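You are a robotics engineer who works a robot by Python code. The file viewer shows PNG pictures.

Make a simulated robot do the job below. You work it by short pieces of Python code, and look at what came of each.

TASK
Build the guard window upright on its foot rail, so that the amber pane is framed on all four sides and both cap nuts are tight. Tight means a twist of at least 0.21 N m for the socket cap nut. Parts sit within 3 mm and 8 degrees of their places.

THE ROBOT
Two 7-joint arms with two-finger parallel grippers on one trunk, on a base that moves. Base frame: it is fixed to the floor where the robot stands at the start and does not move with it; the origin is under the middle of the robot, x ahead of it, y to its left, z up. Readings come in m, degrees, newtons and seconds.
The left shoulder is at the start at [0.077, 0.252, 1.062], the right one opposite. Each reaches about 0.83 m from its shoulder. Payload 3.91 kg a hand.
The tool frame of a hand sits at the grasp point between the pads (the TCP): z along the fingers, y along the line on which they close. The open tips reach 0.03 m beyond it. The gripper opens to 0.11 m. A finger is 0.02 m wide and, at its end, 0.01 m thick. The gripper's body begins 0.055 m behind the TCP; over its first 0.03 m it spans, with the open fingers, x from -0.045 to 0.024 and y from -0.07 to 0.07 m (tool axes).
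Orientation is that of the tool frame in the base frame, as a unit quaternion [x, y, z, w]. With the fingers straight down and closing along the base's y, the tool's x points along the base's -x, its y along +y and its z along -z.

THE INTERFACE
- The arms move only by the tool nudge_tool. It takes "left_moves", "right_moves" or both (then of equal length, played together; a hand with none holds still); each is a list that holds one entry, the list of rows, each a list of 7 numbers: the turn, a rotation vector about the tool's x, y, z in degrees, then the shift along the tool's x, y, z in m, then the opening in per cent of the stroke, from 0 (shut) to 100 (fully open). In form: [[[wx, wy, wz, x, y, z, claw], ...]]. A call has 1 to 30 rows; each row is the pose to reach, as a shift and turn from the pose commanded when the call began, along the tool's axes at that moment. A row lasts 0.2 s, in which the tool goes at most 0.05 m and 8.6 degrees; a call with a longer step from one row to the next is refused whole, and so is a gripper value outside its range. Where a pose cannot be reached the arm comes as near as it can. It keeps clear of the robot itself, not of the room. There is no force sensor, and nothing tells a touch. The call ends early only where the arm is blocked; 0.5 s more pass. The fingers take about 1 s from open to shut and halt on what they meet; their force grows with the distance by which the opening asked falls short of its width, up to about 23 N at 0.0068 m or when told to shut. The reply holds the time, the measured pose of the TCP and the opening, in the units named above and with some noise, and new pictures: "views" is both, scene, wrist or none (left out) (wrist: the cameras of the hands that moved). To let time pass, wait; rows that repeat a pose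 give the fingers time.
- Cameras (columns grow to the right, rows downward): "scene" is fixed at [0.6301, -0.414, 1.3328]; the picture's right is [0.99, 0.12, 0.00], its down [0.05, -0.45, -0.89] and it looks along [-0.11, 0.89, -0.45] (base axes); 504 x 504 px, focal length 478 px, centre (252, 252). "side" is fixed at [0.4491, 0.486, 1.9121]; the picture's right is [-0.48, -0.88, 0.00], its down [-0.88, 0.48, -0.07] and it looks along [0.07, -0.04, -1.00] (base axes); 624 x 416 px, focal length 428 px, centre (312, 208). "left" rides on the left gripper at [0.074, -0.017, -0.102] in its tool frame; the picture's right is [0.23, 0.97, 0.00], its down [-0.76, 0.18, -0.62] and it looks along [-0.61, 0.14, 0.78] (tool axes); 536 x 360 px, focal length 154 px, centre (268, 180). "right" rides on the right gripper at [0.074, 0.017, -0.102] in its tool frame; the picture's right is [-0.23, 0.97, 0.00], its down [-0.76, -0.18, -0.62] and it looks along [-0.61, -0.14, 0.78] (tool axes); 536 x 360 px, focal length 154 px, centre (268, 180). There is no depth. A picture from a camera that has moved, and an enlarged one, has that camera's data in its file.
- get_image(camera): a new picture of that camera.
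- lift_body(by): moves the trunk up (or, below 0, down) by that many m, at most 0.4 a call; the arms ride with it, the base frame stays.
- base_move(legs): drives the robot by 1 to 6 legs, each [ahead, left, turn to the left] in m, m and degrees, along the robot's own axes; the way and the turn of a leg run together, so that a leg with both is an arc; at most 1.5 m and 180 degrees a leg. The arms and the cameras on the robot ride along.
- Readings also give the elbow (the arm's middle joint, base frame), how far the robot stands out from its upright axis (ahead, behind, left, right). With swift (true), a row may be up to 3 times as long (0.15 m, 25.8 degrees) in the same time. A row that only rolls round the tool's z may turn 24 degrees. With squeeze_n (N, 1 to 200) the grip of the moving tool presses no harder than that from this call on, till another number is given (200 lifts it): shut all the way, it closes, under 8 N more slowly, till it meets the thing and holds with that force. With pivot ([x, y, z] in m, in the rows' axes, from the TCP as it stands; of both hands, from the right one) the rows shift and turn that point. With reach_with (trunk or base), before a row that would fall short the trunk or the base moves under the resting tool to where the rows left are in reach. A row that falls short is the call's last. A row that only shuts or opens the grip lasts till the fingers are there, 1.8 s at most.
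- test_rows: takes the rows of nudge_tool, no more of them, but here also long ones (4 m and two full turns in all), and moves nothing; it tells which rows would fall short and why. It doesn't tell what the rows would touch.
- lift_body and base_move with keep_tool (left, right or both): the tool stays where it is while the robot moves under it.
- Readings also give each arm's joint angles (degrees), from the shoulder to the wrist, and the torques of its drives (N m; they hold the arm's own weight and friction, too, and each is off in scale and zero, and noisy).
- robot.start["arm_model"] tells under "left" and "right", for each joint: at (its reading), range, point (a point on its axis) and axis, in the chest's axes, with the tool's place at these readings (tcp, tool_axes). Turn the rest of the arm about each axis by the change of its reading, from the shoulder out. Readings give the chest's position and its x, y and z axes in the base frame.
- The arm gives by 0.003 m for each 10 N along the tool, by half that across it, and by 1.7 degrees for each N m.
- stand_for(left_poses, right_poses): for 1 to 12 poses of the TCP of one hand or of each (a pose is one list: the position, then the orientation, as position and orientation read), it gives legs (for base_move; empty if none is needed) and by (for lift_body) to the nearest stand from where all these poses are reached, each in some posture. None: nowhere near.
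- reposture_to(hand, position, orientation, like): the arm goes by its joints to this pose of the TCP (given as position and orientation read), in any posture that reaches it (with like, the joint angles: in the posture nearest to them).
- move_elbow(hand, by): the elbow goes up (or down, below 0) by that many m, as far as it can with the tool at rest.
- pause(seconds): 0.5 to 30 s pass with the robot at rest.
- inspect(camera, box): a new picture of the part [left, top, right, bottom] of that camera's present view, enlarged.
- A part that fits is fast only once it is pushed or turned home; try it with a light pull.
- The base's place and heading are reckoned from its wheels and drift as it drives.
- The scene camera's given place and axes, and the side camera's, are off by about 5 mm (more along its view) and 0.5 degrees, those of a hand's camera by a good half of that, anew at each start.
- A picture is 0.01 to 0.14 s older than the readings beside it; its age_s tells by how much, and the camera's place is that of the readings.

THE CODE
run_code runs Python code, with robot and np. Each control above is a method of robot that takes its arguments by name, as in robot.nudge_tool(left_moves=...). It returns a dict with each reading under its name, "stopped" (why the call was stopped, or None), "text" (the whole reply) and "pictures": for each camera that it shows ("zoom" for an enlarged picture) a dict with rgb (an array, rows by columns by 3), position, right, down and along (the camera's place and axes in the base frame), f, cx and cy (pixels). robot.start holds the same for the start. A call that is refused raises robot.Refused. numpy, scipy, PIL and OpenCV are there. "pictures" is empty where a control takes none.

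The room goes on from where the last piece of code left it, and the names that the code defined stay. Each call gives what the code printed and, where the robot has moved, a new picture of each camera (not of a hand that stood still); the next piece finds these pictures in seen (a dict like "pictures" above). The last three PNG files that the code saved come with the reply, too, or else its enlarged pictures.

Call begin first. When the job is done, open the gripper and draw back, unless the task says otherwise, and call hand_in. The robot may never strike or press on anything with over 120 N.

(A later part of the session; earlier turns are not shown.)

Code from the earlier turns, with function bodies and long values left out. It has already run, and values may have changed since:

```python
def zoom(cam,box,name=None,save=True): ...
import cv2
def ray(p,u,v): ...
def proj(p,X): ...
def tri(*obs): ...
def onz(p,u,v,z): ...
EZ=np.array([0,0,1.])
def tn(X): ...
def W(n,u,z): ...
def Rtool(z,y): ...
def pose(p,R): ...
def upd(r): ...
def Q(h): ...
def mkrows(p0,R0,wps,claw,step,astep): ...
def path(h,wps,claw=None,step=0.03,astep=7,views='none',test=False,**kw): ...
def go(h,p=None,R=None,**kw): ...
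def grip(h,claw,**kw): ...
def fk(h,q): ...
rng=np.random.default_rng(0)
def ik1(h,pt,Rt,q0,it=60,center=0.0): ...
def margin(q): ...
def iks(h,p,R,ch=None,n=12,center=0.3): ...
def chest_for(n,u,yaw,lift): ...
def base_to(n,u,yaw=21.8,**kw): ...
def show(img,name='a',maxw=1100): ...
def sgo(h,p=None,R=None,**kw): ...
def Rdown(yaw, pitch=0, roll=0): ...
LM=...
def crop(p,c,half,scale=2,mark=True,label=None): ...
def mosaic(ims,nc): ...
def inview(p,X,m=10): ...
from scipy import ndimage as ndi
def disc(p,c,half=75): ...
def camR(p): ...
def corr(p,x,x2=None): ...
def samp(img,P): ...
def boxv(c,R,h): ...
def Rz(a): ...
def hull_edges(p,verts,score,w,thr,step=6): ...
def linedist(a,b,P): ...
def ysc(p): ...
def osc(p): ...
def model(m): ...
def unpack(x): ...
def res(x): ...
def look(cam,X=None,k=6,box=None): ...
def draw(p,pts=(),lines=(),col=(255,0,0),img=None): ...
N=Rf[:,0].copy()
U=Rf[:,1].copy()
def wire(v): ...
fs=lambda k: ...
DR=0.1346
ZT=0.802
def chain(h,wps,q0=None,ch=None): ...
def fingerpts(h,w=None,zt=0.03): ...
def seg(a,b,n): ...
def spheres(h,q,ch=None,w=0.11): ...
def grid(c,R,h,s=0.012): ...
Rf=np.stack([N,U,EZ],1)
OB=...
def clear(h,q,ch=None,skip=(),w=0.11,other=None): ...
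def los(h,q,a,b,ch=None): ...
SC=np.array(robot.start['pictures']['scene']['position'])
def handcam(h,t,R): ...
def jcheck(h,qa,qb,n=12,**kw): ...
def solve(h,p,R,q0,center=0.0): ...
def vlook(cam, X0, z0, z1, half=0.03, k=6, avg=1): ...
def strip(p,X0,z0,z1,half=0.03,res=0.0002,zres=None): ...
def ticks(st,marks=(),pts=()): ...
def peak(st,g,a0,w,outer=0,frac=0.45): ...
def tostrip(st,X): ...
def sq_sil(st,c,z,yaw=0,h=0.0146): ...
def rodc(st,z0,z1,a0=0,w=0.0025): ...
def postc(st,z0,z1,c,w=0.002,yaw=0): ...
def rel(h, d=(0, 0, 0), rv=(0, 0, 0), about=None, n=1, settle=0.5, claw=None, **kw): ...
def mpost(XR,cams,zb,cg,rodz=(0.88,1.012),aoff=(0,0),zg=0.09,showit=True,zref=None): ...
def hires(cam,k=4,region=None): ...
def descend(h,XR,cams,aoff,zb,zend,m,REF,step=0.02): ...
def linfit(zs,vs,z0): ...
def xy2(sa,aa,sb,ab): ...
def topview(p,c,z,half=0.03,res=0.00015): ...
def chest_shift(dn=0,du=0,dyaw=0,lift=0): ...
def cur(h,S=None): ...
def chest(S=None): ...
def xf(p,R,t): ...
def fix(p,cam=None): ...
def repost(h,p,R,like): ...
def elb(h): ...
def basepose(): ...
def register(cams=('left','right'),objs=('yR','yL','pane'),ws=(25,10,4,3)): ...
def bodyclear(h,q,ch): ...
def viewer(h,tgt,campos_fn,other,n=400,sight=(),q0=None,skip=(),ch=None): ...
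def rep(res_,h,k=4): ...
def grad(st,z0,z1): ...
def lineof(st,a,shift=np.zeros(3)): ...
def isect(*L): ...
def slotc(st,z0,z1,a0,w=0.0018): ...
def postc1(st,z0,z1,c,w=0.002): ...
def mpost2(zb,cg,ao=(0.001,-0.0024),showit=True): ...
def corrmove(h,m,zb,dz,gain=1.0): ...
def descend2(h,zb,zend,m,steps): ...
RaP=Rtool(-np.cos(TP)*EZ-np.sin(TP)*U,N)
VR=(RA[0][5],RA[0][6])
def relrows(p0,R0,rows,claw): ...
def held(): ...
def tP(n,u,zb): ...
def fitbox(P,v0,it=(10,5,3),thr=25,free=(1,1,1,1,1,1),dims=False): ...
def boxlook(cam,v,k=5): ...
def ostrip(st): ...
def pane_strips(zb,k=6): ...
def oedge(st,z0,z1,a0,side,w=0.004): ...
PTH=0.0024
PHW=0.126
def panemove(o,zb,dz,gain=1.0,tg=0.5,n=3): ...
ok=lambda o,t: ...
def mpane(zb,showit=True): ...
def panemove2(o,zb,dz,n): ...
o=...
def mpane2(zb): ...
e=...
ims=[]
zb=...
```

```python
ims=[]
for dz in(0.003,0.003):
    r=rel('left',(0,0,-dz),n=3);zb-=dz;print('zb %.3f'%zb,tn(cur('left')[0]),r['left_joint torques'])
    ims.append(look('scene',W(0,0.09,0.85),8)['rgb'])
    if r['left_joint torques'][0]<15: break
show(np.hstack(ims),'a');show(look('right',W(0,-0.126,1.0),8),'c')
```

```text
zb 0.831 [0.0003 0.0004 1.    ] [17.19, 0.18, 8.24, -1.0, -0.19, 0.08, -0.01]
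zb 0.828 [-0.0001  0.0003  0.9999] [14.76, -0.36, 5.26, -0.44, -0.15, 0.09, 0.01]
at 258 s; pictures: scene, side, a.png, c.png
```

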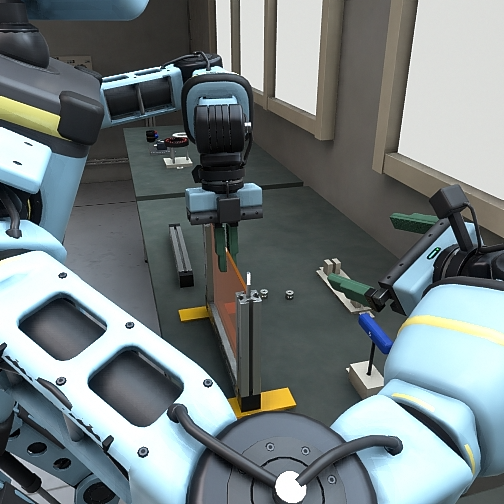

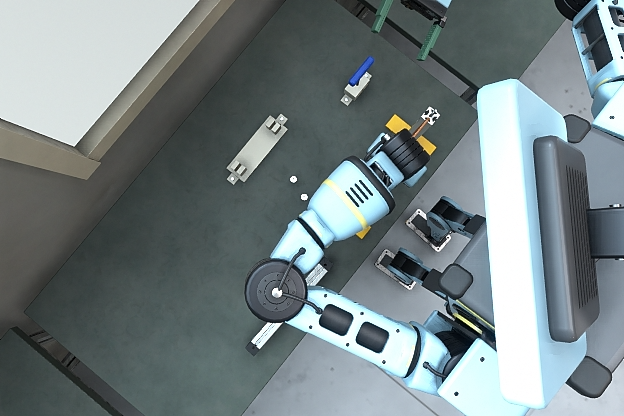

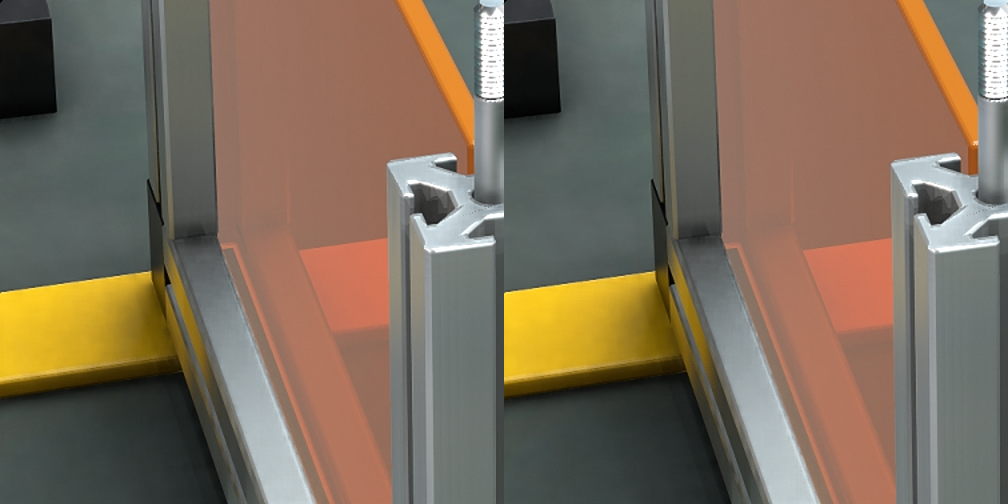

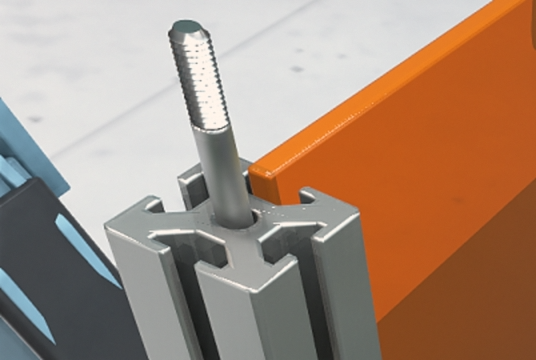

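```python
r=rel('left',(0,0,0.002),n=2);print(r['left_joint torques'])
def planeview(p,n,u0,u1,z0,z1,res=0.0001):
    u=np.arange(u1,u0,-res);z=np.arange(z1,z0,-res);X=W(n,0,0)+u[None,:,None]*U+z[:,None,None]*EZ;q=proj(p,X).astype(np.float32)-0.5
    im=cv2.remap(p['rgb'],q[...,0],q[...,1],cv2.INTER_CUBIC)
    for zz in np.arange(0.7,1.4,0.005):
        j=int(round((z1-zz)/res))
        if 0<=j<len(z): im[j,:10]=(255,0,255);im[j,-10:]=(255,0,255);cv2.putText(im,'%d'%round(zz*1000),(11,j+4),0,0.35,(255,0,255),1)
    for uu in np.arange(-0.6,0.6,0.005):
        i=int(round((u1-uu)/res))
        if 0<=i<len(u):
            im[:8,i]=(255,0,255)
            if round(uu*1000)%10==0: cv2.putText(im,'%d'%round(uu*1000),(i-12,20),0,0.33,(255,0,255),1)
    return im
a=look('right',W(0,-0.126,1.0),6);b=look('right',W(0,0.126,1.0),8);c=look('right',W(0,0.12,0.837),8)
show(np.hstack([planeview(a,0.0025,-0.15,-0.10,0.98,1.02),planeview(a,0.015,-0.155,-0.105,0.98,1.02)]),'a')
show(np.hstack([planeview(b,0.0025,0.10,0.15,0.98,1.02),planeview(b,0.015,0.105,0.155,0.98,1.02)]),'b')
show(np.hstack([planeview(c,0.0025,0.09,0.14,0.815,0.855),planeview(c,0.015,0.105,0.155,0.815,0.855)]),'c')
```

```text
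[14.92, -0.23, 6.17, -0.4, 0.15, 0.01, -0.06]
at 259 s; pictures: scene, side, a.png, b.png, c.png
```

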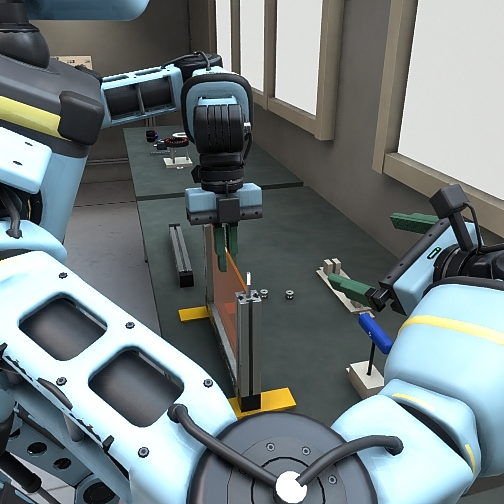

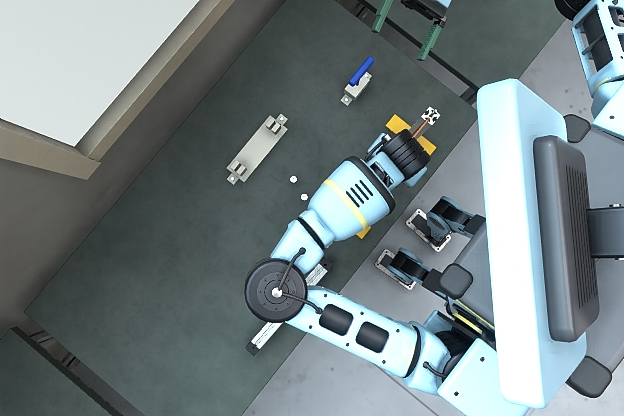

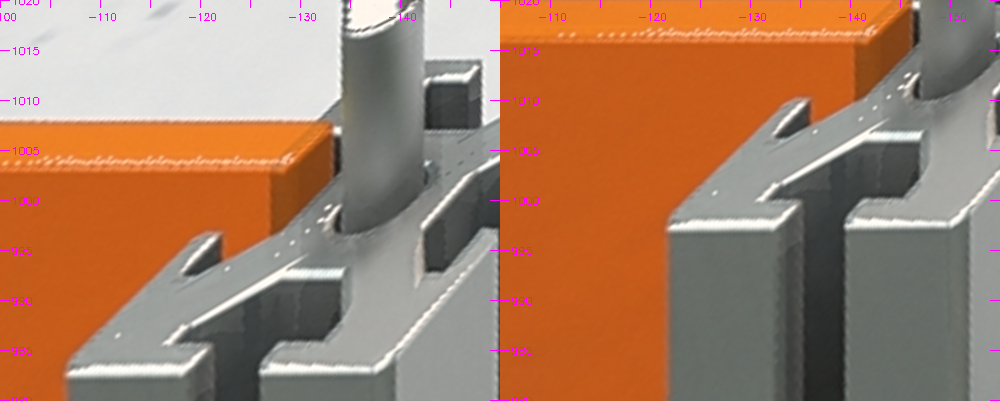

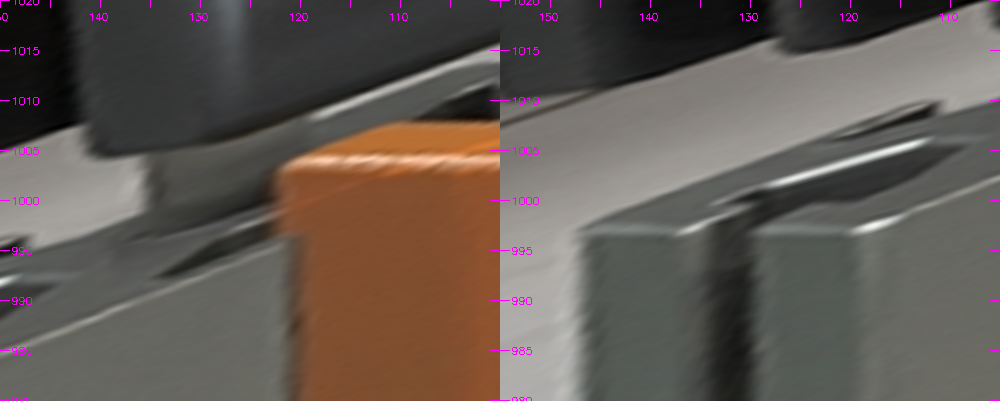

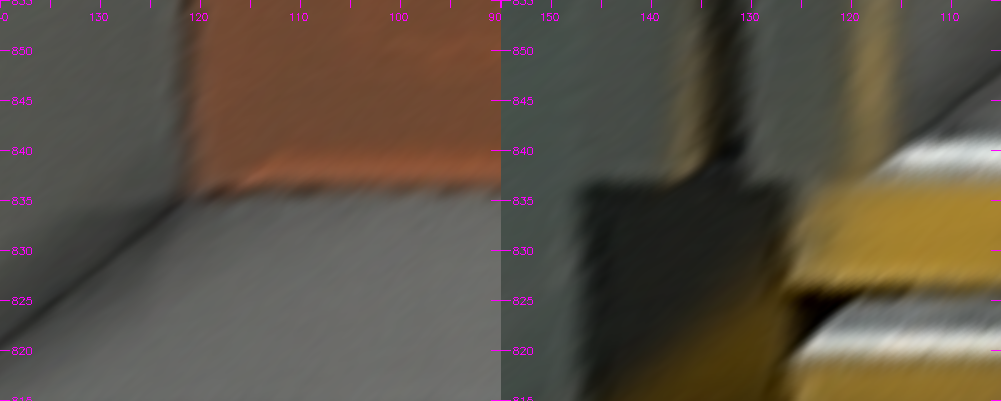

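```python
r=rel('left',(0,0,0.001),n=1);print(grip('left',12));print(grip('left',40))
r=sgo('left',cur('left')[0]+0.12*EZ,RaP,step=0.015)
OB['pane']=grid(W(0,0,0.917),Rf,[.003,.126,.087]);OB['holder']=grid(W(0.275,0.146,0.82),Rf,[.03,.11,.02])
a=look('right',W(0,-0.126,1.0),6);b=look('right',W(0,0.126,1.0),8)
show(np.hstack([planeview(a,0.0025,-0.15,-0.10,0.98,1.02),planeview(b,0.0025,0.10,0.15,0.98,1.02)]),'a')
cT,aT=LM['top'];RT=Rz(aT);print(tn(cT))
TT=np.radians(0)
RgT=Rtool(-EZ,RT[:,0]);gT=np.r_[cT[:2],ZT+0.035]
wps=[(W(0,0.2,1.12),RaP),(gT+0.2*EZ,RgT),(gT,RgT),(gT+0.25*EZ,RgT),(W(0,0.2,1.1),Rtool(-EZ,N)),(W(0,0,1.1),Rtool(-EZ,N)),(W(0,0,1.03),Rtool(-EZ,N))]
q=chain('left',wps)
```

```text
0.0126
0.0442
[-0.0339  0.3983  0.8175]
[133.  56. -82. 130. 116. -93. -15.] minmargin 14 err 0.0000 elb [-0.1   0.51  1.24] wr [0.   0.23 1.31]
[ 123.   91.  -87.  133.   99. -100.  -50.] minmargin 9 err 0.0000 elb [-0.28  0.58  1.17] wr [-0.03  0.4   1.23]
[  98.   87. -103.  128.   71.  -69.  -47.] minmargin 9 err 0.0000 elb [-0.26  0.58  1.15] wr [-0.03  0.4   1.03]
[ 119.   89.  -73.  131.  106. -107.  -48.] minmargin 8 err 0.0000 elb [-0.27  0.58  1.18] wr [-0.03  0.4   1.28]
[129.  52. -81. 131. 111. -99. -10.] minmargin 8 err 0.0000 elb [-0.08  0.49  1.23] wr [0.   0.2  1.29]
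[135.  15. -88. 113. 112. -89.   7.] minmargin 14 err 0.0000 elb [0.01 0.31 1.28] wr [ 0.   -0.    1.29]
[129.  15. -95. 117. 103. -83.  10.] minmargin 27 err 0.0000 elb [0.02 0.31 1.25] wr [ 0.   -0.    1.22]
at 264 s; pictures: scene, left, side, a.png
```

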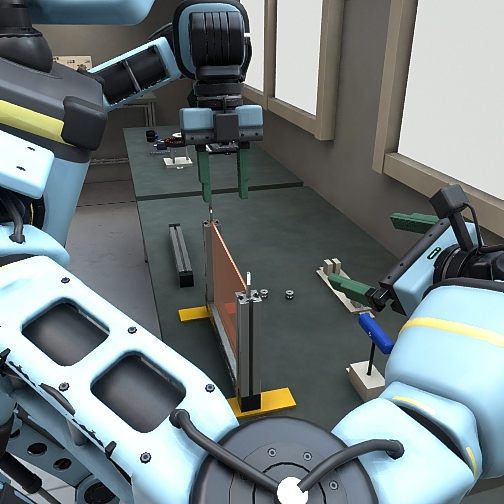

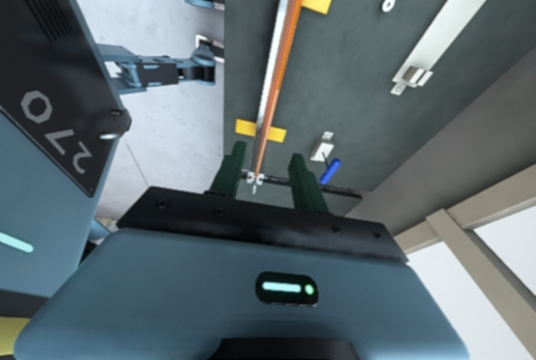

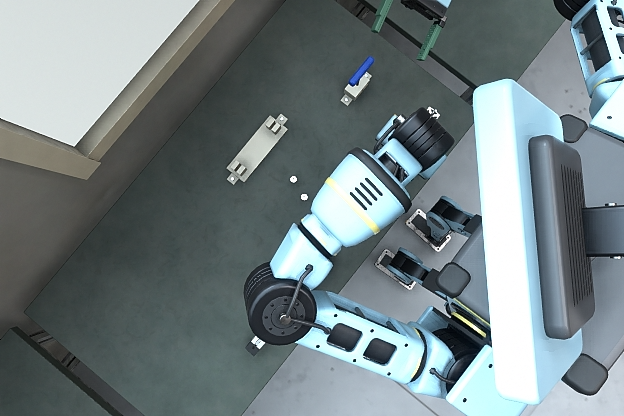

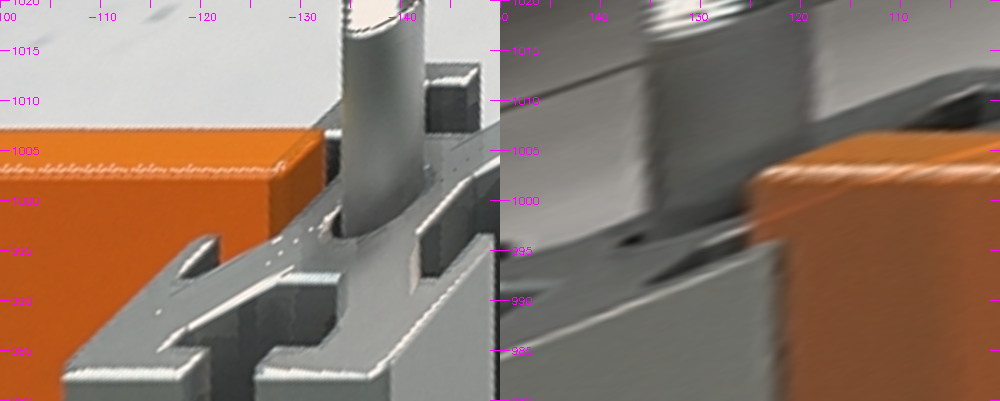

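```python
tb=boxv(np.r_[cT[:2],ZT+0.015],RT,np.array([.015,.15,.015]))
wps=[(W(0.02,0.2,1.13),RaP),(W(0.0,0.39,1.10),RgT),(gT+0.12*EZ,RgT)]
t=path('left',wps,test=True);print(t)
if 'short' not in t: r=path('left',wps,step=0.025,claw=55);print(Q('left'),elb('left'))
r=sgo('left',gT+0.045*EZ,RgT,step=0.02);r=upd(robot.pause(seconds=0.5))
p=look('scene',cT,5);show(draw(p,fingerpts('left'),wire(tb)),'a')
p=look('left',box=[134,0,402,180]);show(draw(p,fingerpts('left'),wire(tb)),'b')
p=look('side',cT,3);show(draw(p,fingerpts('left'),wire(tb)),'c')
```

```text
every row is in reach
left err [ 0.0012  0.0014 -0.0007] [-0.0941  0.0654 -0.2202]
[107.   91.9 -88.9 133.9  86.7 -86.2 -50.8] [-0.2829  0.5763  1.17  ]
at 271 s; pictures: scene, left, side, a.png, b.png, c.png
```

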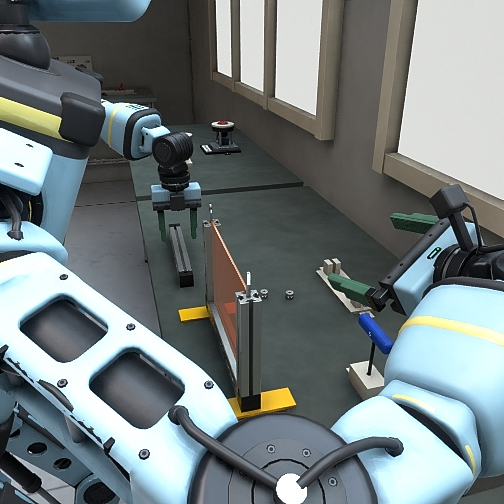

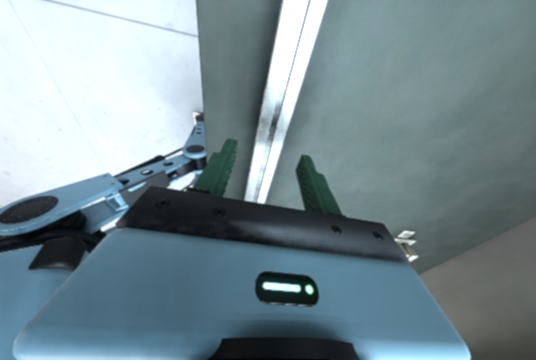

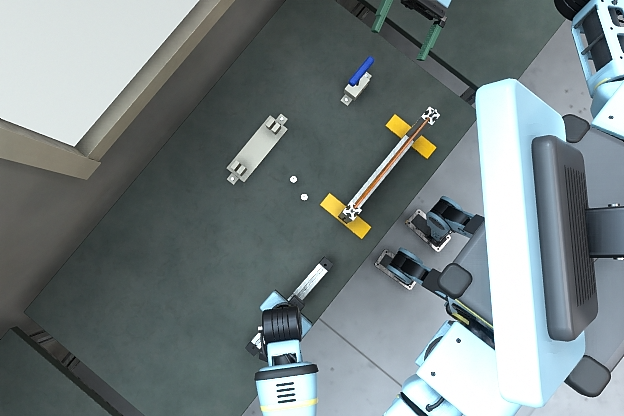

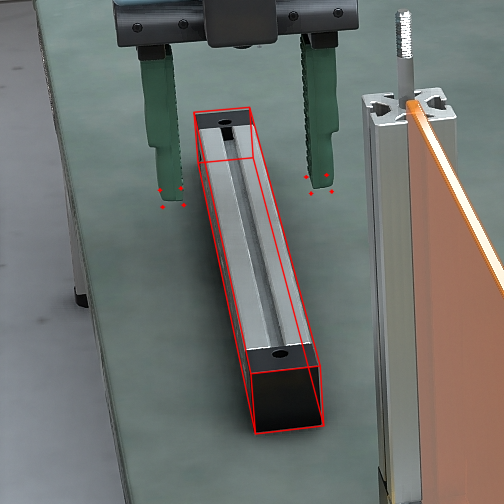

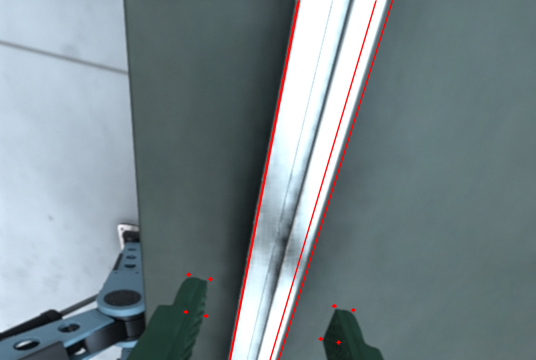

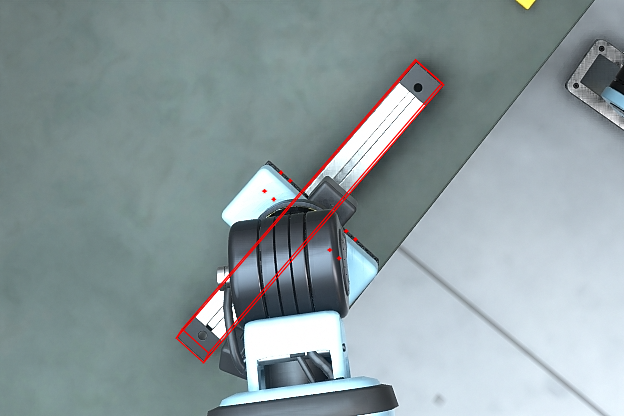

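```python
r=sgo('left',gT-0.001*EZ,RgT,step=0.01);r=upd(robot.pause(seconds=0.5));print(tn(cur('left')[0]),tn(gT))
p=look('scene',cT,5);show(draw(p,fingerpts('left'),wire(tb)),'a')
p=look('side',cT,3);show(draw(p,fingerpts('left'),wire(tb)),'c')
```

```text
[-0.0334  0.3978  0.8364] [-0.0339  0.3983  0.837 ]
at 272 s; pictures: scene, left, side, a.png, c.png
```

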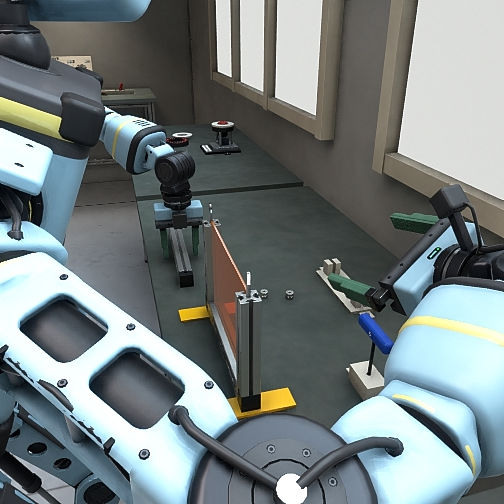

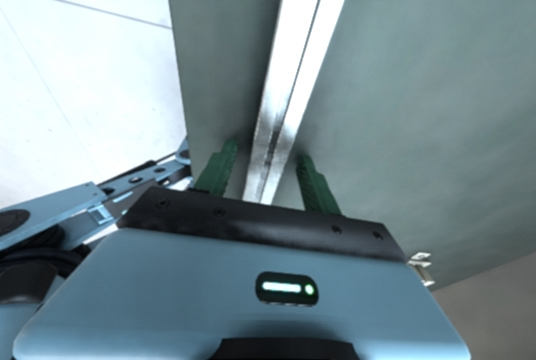

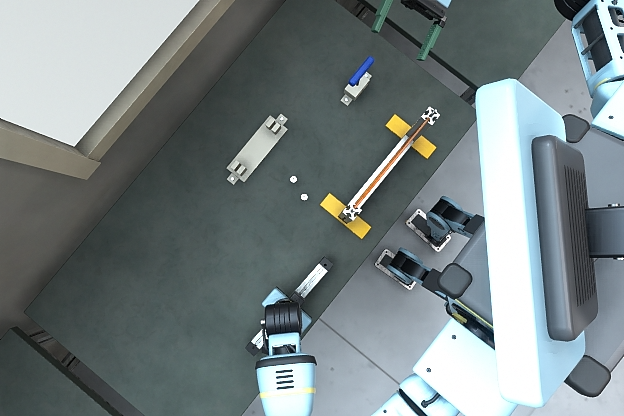

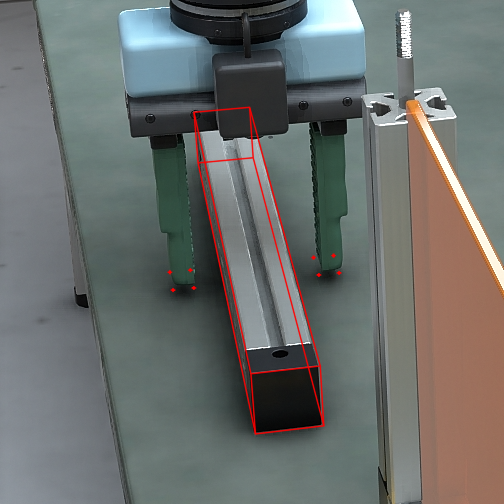

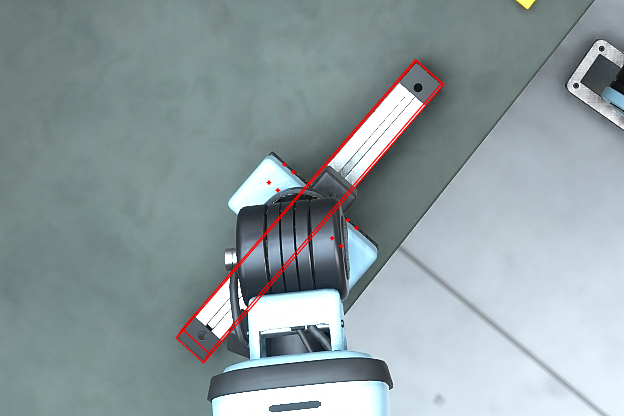

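```python
print(grip('left',0));r=upd(robot.pause(seconds=0.5));T0=cur('left');TH=(tb-T0[0])@T0[1]
r=sgo('left',T0[0]+0.03*EZ,T0[1],step=0.008);print(r['left_gripper_width'])
RaT=Rtool(-EZ,N)
def heldT(): t,R=cur('left');return TH@R.T+t
wps=[(W(0.0,0.40,1.0),RgT),(W(0.04,0.39,1.11),RaT),(W(0.05,0.2,1.13),RaT),(W(0.0,0.0,1.21),RaT)]
chain('left',wps);t=path('left',wps,test=True);print(t)
if 'short' not in t: r=path('left',wps,step=0.02);r=upd(robot.pause(seconds=0.5));print(Q('left'),elb('left'),r['left_gripper_width'])
p=boxlook('scene',heldT(),4);show(draw(p,[],wire(heldT())),'a')
p=boxlook('right',heldT(),4);show(draw(p,[],wire(heldT())),'b',900)
```

```text
0.0299
left err [-0.0005 -0.0011  0.0017] [0. 0. 0.]
0.0299
[107.  87. -80. 129.  92. -93. -51.] minmargin 13 err 0.0000 elb [-0.25  0.58  1.17] wr [-0.    0.4   1.19]
[ 121.   76.  -74.  117.  102. -109.  -47.] minmargin 6 err 0.0000 elb [-0.19  0.56  1.19] wr [0.04 0.39 1.3 ]
[ 133.   48.  -86.  119.  111. -100.  -18.] minmargin 6 err 0.0000 elb [-0.07  0.48  1.26] wr [0.05 0.2  1.32]
[146.  14. -83. 103. 124. -96.   1.] minmargin 16 err 0.0000 elb [-0.02  0.3   1.35] wr [ 0.  -0.   1.4]
every row is in reach
[ 140.    13.5  -77.2  103.1  119.9 -101.3    4.2] [-0.0026  0.3004  1.3255] 0.0299
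Traceback (most recent call last):
  File "code78", line 10, in <module>
    p=boxlook('right',heldT(),4);show(draw(p,[],wire(heldT())),'b',900)
  File "code64", line 24, in boxlook
    return fix(hires(cam,k,(l,t,l+nx*tw,t+ny*th)))
               ~~~~~^^^^^^^^^^^^^^^^^^^^^^^^^^^^^
  File "code38", line 13, in hires
    P['rgb']=img;P['cam']=cam
    ~^^^^^^^
TypeError: 'NoneType' object does not support item assignment
at 283 s; pictures: scene, left, side, a.png
```

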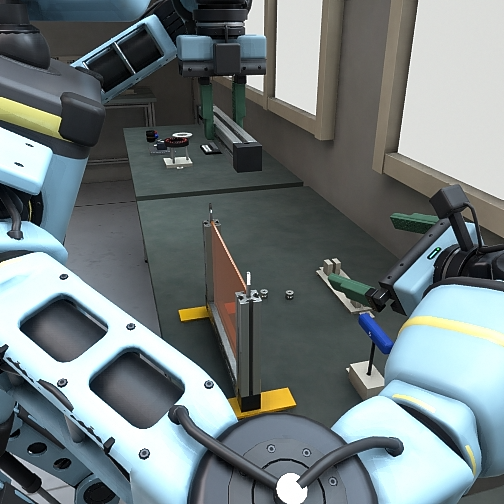

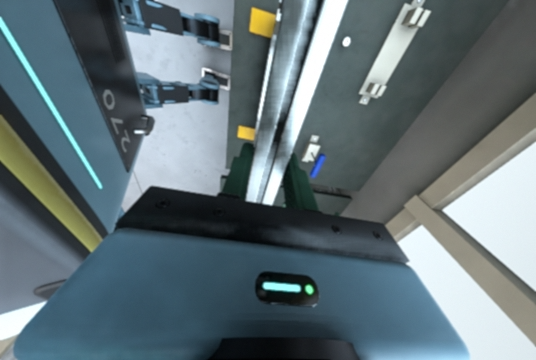

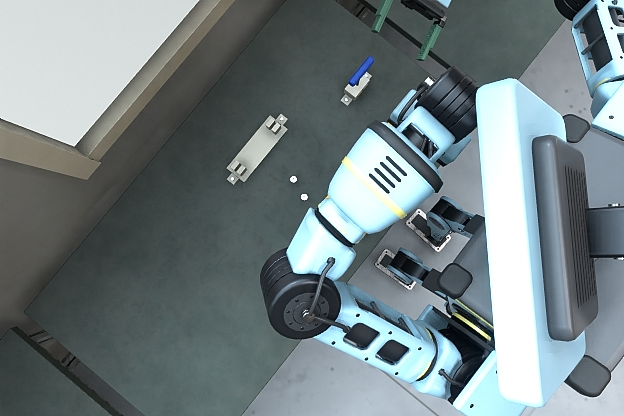

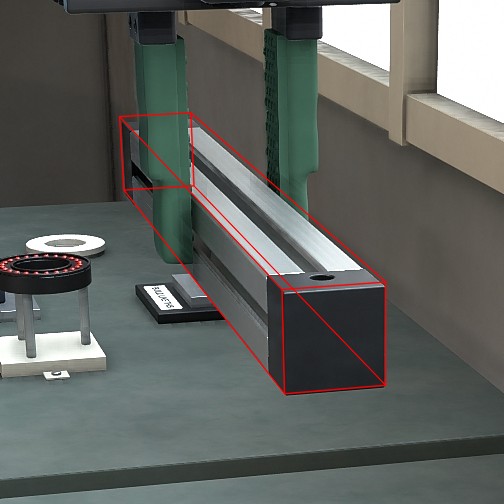

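```python
Cs=[];rs=[];q=Q('left')
for z in(1.2,1.1,1.03):
    q,e=solve('left',W(0,0,z),RaT,q);c_,r_=spheres('left',q,None,0.03);Cs.append(c_);rs.append(r_)
pv_=grid(W(0,0,1.1),Rf,[0.002,0.15,0.1],0.03)
oth=(np.vstack(Cs+[pv_]),np.concatenate(rs+[[0.03]*len(pv_)]))
sight=[(SC,W(0,s*DR,z)) for z in(1.0,1.05,1.1) for s in(-1,1)]
RA=viewer('right',W(0,-0.06,1.05),lambda:W(rng.uniform(0.13,0.24),rng.uniform(-0.24,-0.08),rng.uniform(0.99,1.04)),oth,sight=sight,q0=np.array([70,30,-50,80,-20,80,0.]),n=600);rep(RA,'right',6);print(Q('right'))
```

```text
[0.045 0.051] arm 0.015 [ 81.  41. -58.  74.  -7.  97.  29.] [ 0.14 -0.19  1.1 ] z [-0.55  0.77  0.32] x [ 0.67  0.63 -0.38] cam [ 0.23 -0.22  1.03]
[0.036 0.036] arm 0.015 [ 85.  47. -70.  79. -25. 103. -29.] [ 0.08 -0.22  1.01] z [-0.7   0.71 -0.08] x [0.64 0.67 0.39] cam [ 0.2  -0.24  1.03]
[0.029 0.029] arm 0.02 [ 82.  46. -59.  86.  -9.  82.  45.] [ 0.13 -0.16  1.11] z [-0.44  0.87  0.23] x [ 0.6   0.47 -0.64] cam [ 0.2  -0.22  1.04]
[0.026 0.026] arm 0.039 [ 74.  45. -62.  80. -20. 101. -27.] [ 0.07 -0.2   1.  ] z [-0.66  0.74  0.11] x [0.72 0.59 0.36] cam [ 0.19 -0.23  1.  ]
[0.024 0.06 ] key -0.006 [ 87.  39. -64.  76. -10.  81.  54.] [ 0.17 -0.13  1.1 ] z [-0.4   0.89  0.2 ] x [ 0.49  0.39 -0.78] cam [ 0.23 -0.19  1.02]
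[0.023 0.038] arm -0.007 [ 88.  40. -66.  73.  -7.  98.  50.] [ 0.13 -0.17  1.11] z [-0.61  0.76  0.23] x [ 0.43  0.56 -0.71] cam [ 0.21 -0.21  1.03]
[  84.3   53.3  -57.    87.5  -31.2   78.3 -106.7]
at 283 s; pictures: none, as the robot has not moved
```

```python
o=RA[0];VR2=(o[5],o[6])
wps=[(W(0.15,-0.21,1.10),cur('right')[1]),(VR2[0]-0.01*U,VR2[1])]
q=chain('right',wps);t=path('right',wps,test=True);print(t,jcheck('right',Q('right'),q,other=oth))
if 'short' not in t: r=path('right',wps,step=0.02);r=upd(robot.pause(seconds=0.5));print(Q('right'),elb('right'))
p=boxlook('right',heldT(),4);show(draw(p,[],[]),'b',900)
```

```text
[  87.   54.  -56.   88.  -30.   79. -104.] minmargin 36 err 0.0000 elb [-0.08 -0.51  1.09] wr [ 0.2  -0.39  1.14]
[ 98.  45. -88.  74.  10.  98.  14.] minmargin 13 err 0.0000 elb [-0.03 -0.47  1.11] wr [ 0.24 -0.34  1.04]
every row is in reach (np.float64(0.043), 'arm')
right err [0.0005 0.0006 0.0024] [0.0949 0.0571 0.1041]
[ 96.7  45.1 -85.6  73.6   8.3  98.3  15.5] [-0.0328 -0.4692  1.1036]
at 289 s; pictures: scene, right, side, b.png
```

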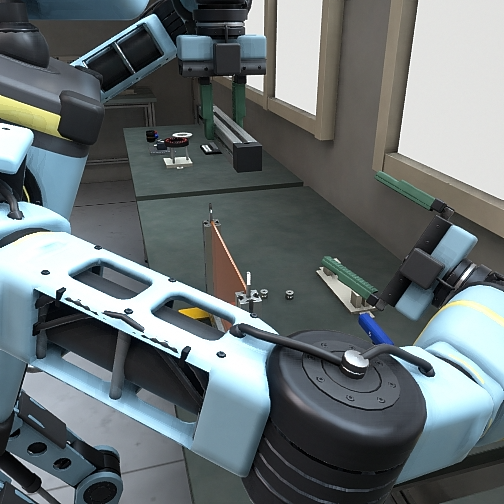

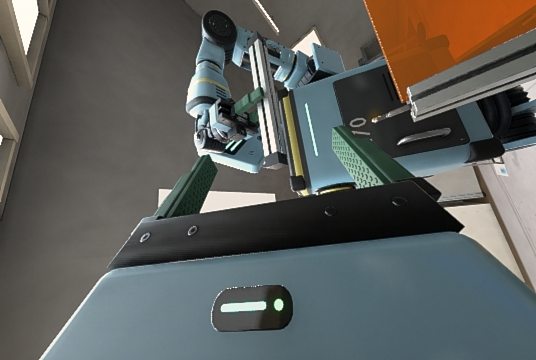

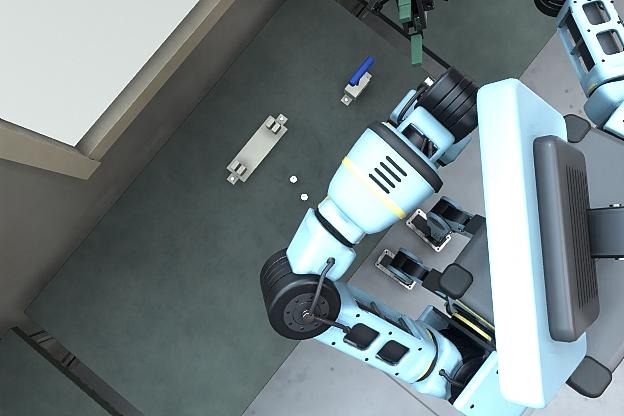

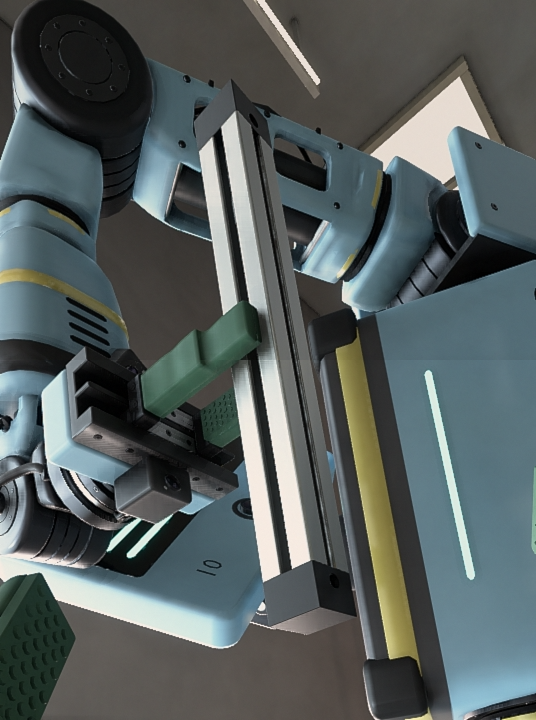

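```python
wps=[(W(0.15,-0.21,1.10),VR[1]),(W(0.155,-0.19,1.07),VR[1])]
q=chain('right',wps);t=path('right',wps,test=True);print(t,clear('right',q,other=oth))
if 'short' not in t: r=path('right',wps,step=0.02);print(Q('right'),elb('right'))
offT=RaT@TH.mean(0);print(Rf.T@offT)
r=sgo('left',W(0,0,1.05+0.015)-offT,RaT,step=0.015);r=upd(robot.pause(seconds=0.5))
def rail_strips(zb,k=6):
    S_={}
    for cam in('scene','right'):
        for s,nm in((-1,'R'),(1,'L')):
            X=W(0,s*DR,0);p=vlook(cam,X,0.98,zb+0.05,0.035,k);S_[cam,nm]=strip(p,X,0.98,zb+0.05,0.035,0.00015,0.00025)
    return S_
S_=rail_strips(1.05)
show(np.hstack([ticks(S_[k]) for k in [('scene','L'),('scene','R')]]),'a');show(np.hstack([ticks(S_[k]) for k in [('right','L'),('right','R')]]),'b')
```

```text
[  88.   54.  -58.   88.  -29.   79. -105.] minmargin 12 err 0.0000 elb [-0.08 -0.51  1.09] wr [ 0.2  -0.39  1.14]
[  86.   52.  -60.   87.  -31.   76. -107.] minmargin 37 err 0.0000 elb [-0.07 -0.5   1.08] wr [ 0.2  -0.37  1.11]
every row is in reach (np.float64(0.06016330211005036), 'arm')
right err [-0.0017  0.0009 -0.0008] [ 0.1609  0.1286 -0.0108]
[  83.9   51.2  -57.    87.1  -32.3   77.  -106.1] [-0.0767 -0.5026  1.0765]
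[-0.0002  0.0005 -0.0194]
at 297 s; pictures: scene, right, left, side, a.png, b.png
```

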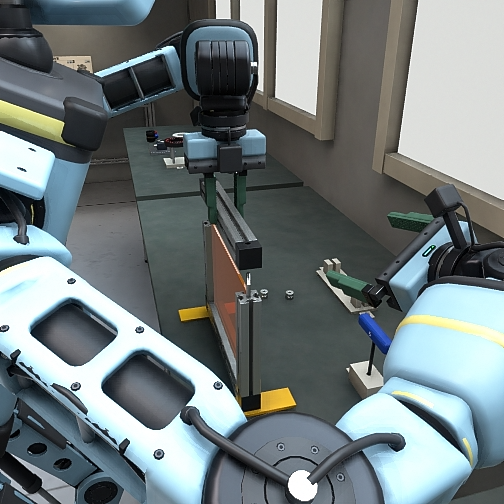

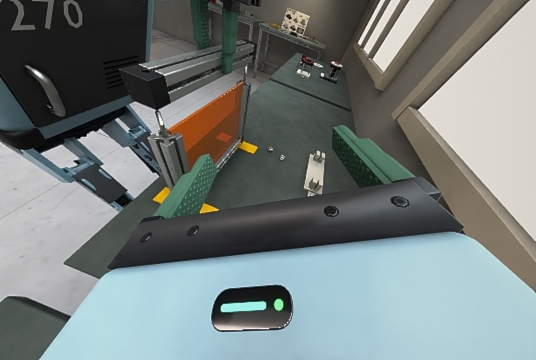

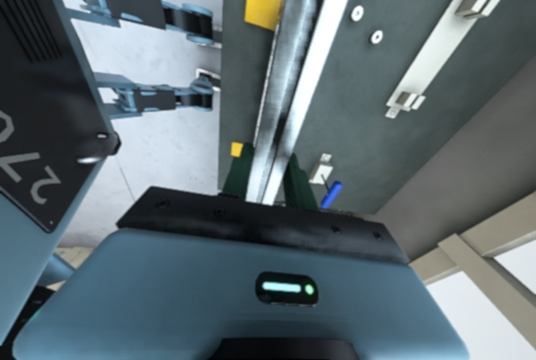

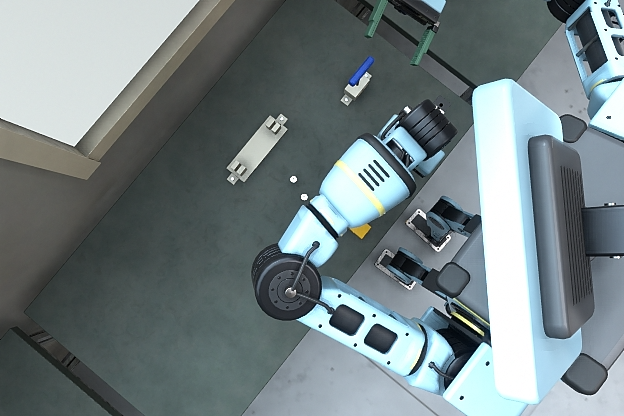

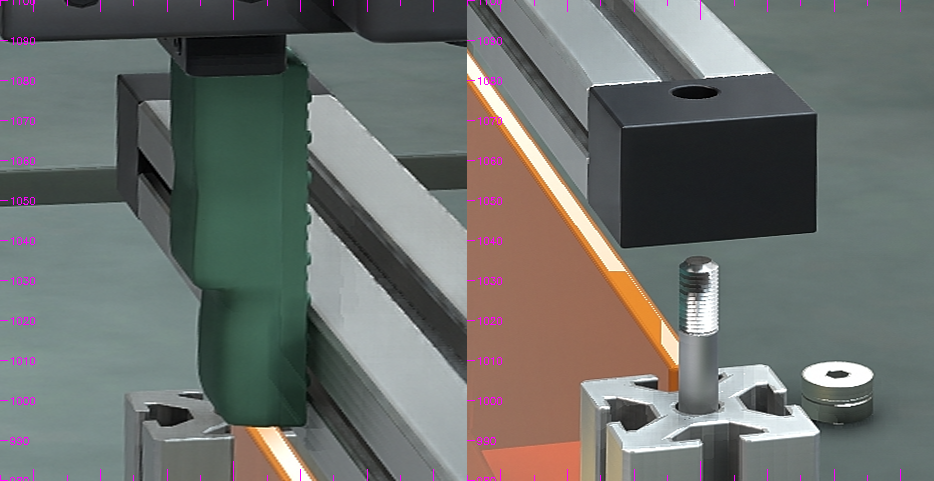

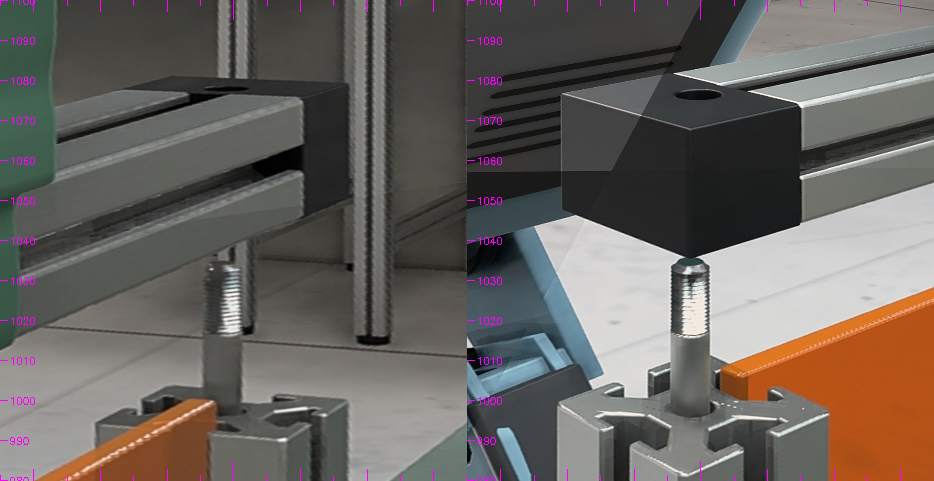

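```python
def hole(st,a0,z0):
    g=ndi.gaussian_filter(st['img'].astype(float).mean(2),0.8);a,z=st['a'],st['z']
    ia=np.nonzero(np.abs(a-a0)<0.0065)[0];iz=np.nonzero(np.abs(z-z0)<0.005)[0];w=g[np.ix_(iz,ia)]
    sm=ndi.uniform_filter(w,(3,25));j,i=np.unravel_index(sm.argmin(),sm.shape);lo=sm.min()
    bg=np.median(w[j][np.abs(a[ia]-a[ia][i])>0.0045]) if (np.abs(a[ia]-a[ia][i])>0.0045).any() else np.median(w)
    L,n=ndi.label(w<(lo+bg)/2);yy,xx=np.nonzero(L==L[j,i]);return (a[ia][xx.min()]+a[ia][xx.max()])/2,z[iz][yy].mean(),a[ia][xx.max()]-a[ia][xx.min()]
def mrail(zb,showit=True,guess=(0,0)):
    S_=rail_strips(zb);D={};PP={}
    for k in [('scene','R'),('right','R'),('right','L')]:
        st=S_[k];ro=rodc(st,1.004,1.013,{'scene':-0.0002,'right':-0.0015}[k[0]],0.002);h=hole(st,ro[0]+np.array(guess)@(Rf.T@st['s'])[:2],zb+0.03)
        D[k]=(h[0]-ro[0],(Rf.T@st['s'])[:2],h[1]);PP[k]=ro[2]+[(h[0]-h[2]/2,h[1]),(h[0]+h[2]/2,h[1])];print(k,'rod %.2f w %.1f hole %.2f w %.1f z %.1f'%(ro[0]*1e3,ro[1]*1e3,h[0]*1e3,h[2]*1e3,h[1]*1e3))
    dR=np.linalg.solve([D['scene','R'][1],D['right','R'][1]],[D['scene','R'][0],D['right','R'][0]]);s=D['right','L'][1];nL=(D['right','L'][0]-s[1]*dR[1])/s[0]
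    st=S_['scene','L'];e=peak(st,grad(st,zb+0.008,zb+0.028),-0.0172,0.003,-1,0.4);nL2=(e+0.0172+0.173*dR[1])/0.985
    print('R',dR*1000,'nL %.2f %.2f'%(nL*1e3,nL2*1e3))
    if showit: show(np.hstack([ticks(S_[k],pts=PP.get(k,[]))[:,90:380] for k in [('scene','L'),('scene','R'),('right','L'),('right','R')]]),'a',1200)
    return dR,nL,nL2,D['right','L'][2]-D['right','R'][2],(D['scene','R'][2]+D['right','R'][2])/2-0.03
def railmove(o,dz,gain=0.8,n=3,level=0.0):
    dR,nL=o[0],o[1];t=cur('left')[0]
    return rel('left',(-gain*(dR[0]+nL)/2,-gain*dR[1],-dz),(-level*np.degrees(o[3]/0.27),0,gain*np.degrees((nL-dR[0])/0.269)),about=t-0.03*EZ,n=n)
o=mrail(1.047,False,(0,0.0017));r=railmove(o,0.009,0.8);o=mrail(1.038)
```

```text
('scene', 'R') rod -1.17 w 7.3 hole -0.88 w 6.7 z 1076.9
('right', 'R') rod -1.16 w 9.1 hole -0.43 w 6.7 z 1076.2
('right', 'L') rod -1.71 w 5.9 hole -1.10 w 12.9 z 1078.1
R [0.4566 0.5764] nL 0.44 -0.25
('scene', 'R') rod -1.06 w 7.0 hole -0.58 w 6.7 z 1068.0
('right', 'R') rod -1.03 w 8.8 hole -1.10 w 6.9 z 1067.5
('right', 'L') rod -1.71 w 5.9 hole -1.70 w 12.9 z 1069.3
R [ 0.3869 -0.4345] nL 0.18 -0.31
at 298 s; pictures: scene, left, side, a.png
```

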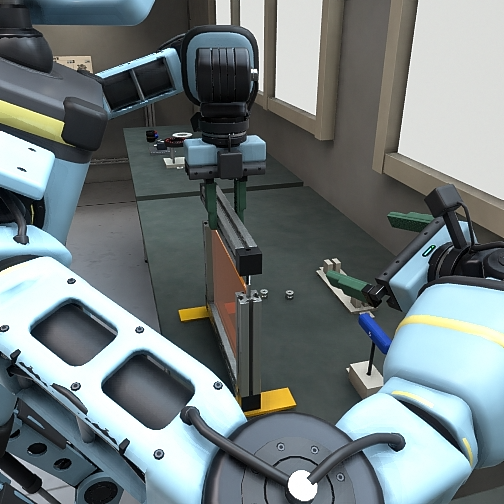

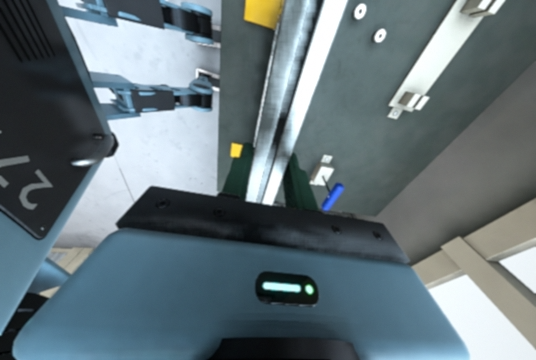

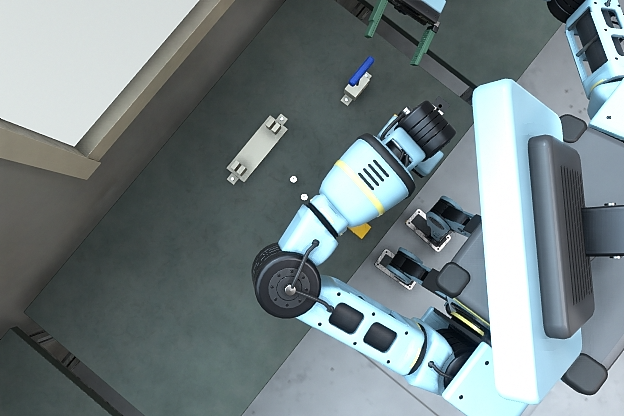

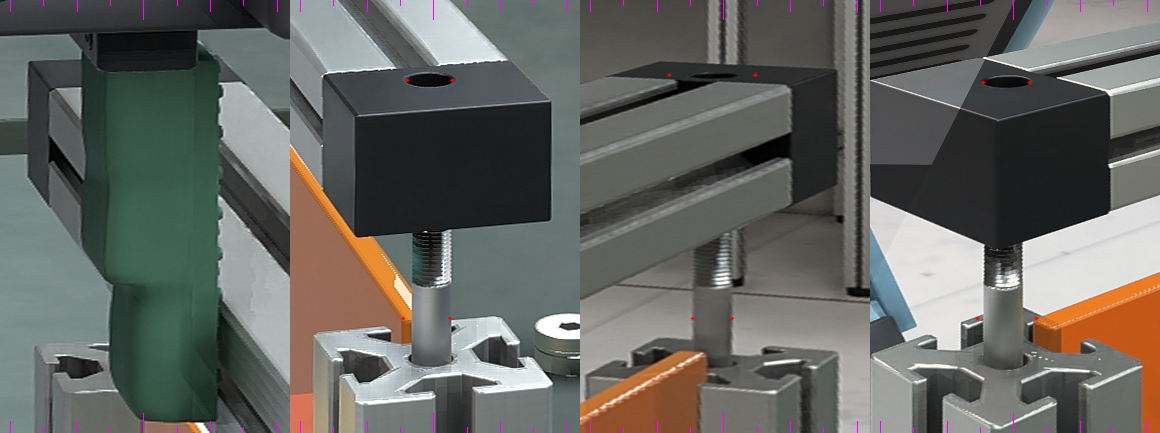

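```python
def mrail(zb,showit=True):
    S_=rail_strips(zb);D={};PP={}
    for k in [('scene','R'),('right','R')]:
        st=S_[k];zr=(1.010,1.015) if zb>1.026 else (0.0,0.0)
        if zb>1.026: RODA[k]=rodc(st,1.010,1.015,RODA[k][0],0.0009)
        ro=RODA[k];h=hole(st,ro[0],zb+0.03)
        D[k]=(h[0]-ro[0],(Rf.T@st['s'])[:2],h[1]);PP[k]=ro[2]+[(h[0]-h[2]/2,h[1]),(h[0]+h[2]/2,h[1])];print(k,'rod %.2f w %.1f hole %.2f w %.1f z %.1f'%(ro[0]*1e3,ro[1]*1e3,h[0]*1e3,h[2]*1e3,h[1]*1e3))
    dR=np.linalg.solve([D['scene','R'][1],D['right','R'][1]],[D['scene','R'][0],D['right','R'][0]])
    st=S_['scene','L'];e=peak(st,grad(st,zb+0.008,zb+0.028),-0.0174,0.002,-1,0.4);nL=(e+0.0174+0.173*dR[1])/0.985
    print('R',dR*1000,'nL %.2f'%(nL*1e3))
    if showit: show(np.hstack([ticks(S_[k],pts=PP.get(k,[]))[:,90:380] for k in [('scene','L'),('scene','R'),('right','L'),('right','R')]]),'a',1200)
    return dR,nL,nL,0,(D['scene','R'][2]+D['right','R'][2])/2-0.03
RODA={('scene','R'):(-0.00025,),('right','R'):(-0.00155,)}
o=mrail(1.038,False);zb=1.038
for dz in(0.004,0.005):
    if max(np.abs(o[0]).max(),abs(o[1]))>0.001: break
    r=railmove(o,dz,0.7);zb-=dz;print('zb %.3f'%zb,tn(cur('left')[0]),r['left_joint torques']);o=mrail(zb)
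```

```text
('scene', 'R') rod -0.44 w 5.8 hole -0.58 w 6.7 z 1068.0
('right', 'R') rod -1.59 w 5.9 hole -1.18 w 7.0 z 1067.5
R [0.0023 0.554 ] nL 0.07
zb 1.034 [ 0.0003 -0.0032  1.0689] [17.76, 0.66, 8.29, -2.8, -0.07, -0.08, 0.04]
('scene', 'R') rod -0.40 w 5.8 hole -0.13 w 6.7 z 1063.0
('right', 'R') rod -1.58 w 5.9 hole -1.70 w 6.9 z 1062.5
R [ 0.1979 -0.3411] nL 0.27
zb 1.029 [ 0.0002 -0.0026  1.0652] [17.39, 1.46, 8.62, -2.83, 0.0, -0.09, 0.01]
('scene', 'R') rod -0.42 w 5.8 hole -0.88 w 6.7 z 1058.6
('right', 'R') rod -1.59 w 5.9 hole -2.00 w 6.9 z 1058.4
R [-0.4955 -0.1053] nL -0.31
at 301 s; pictures: scene, left, side, a.png
```

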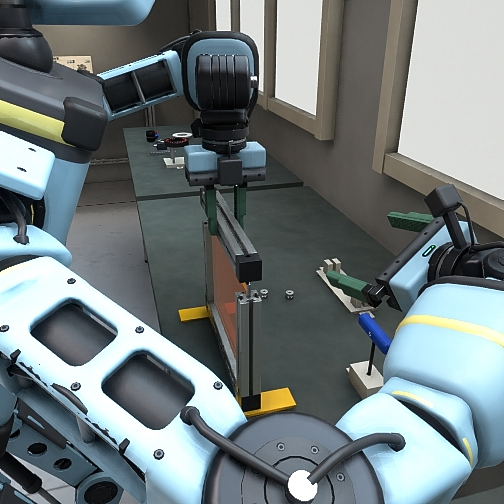

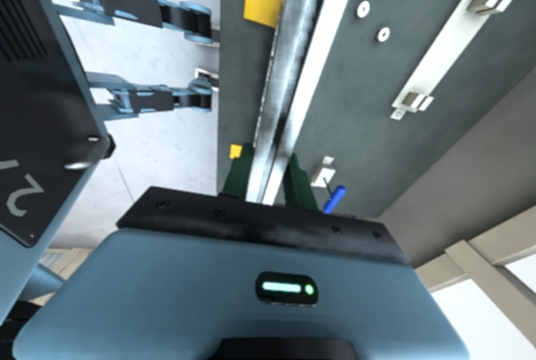

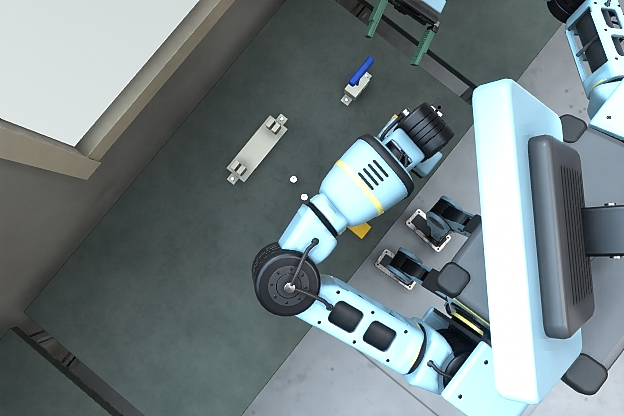

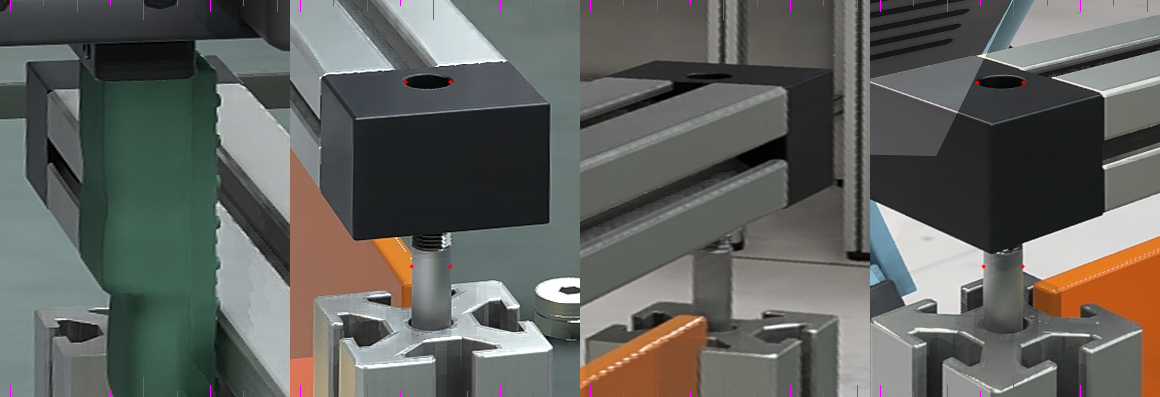

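```python
for dz in(0.008,0.008,0.006):
    if max(np.abs(o[0]).max(),abs(o[1]))>0.001: break
    r=railmove(o,dz,0.6);zb-=dz;print('zb %.3f'%zb,tn(cur('left')[0]),r['left_joint torques']);o=mrail(zb)
```

```text
zb 1.021 [-0.0005 -0.0021  1.0561] [17.3, 0.67, 8.28, -2.42, 0.1, -0.31, -0.01]
('scene', 'R') rod -0.42 w 5.8 hole -1.03 w 6.7 z 1050.9
('right', 'R') rod -1.59 w 5.9 hole -0.95 w 11.7 z 1050.2
R [-0.3225  1.1468] nL -0.14
at 302 s; pictures: scene, left, side, a.png
```

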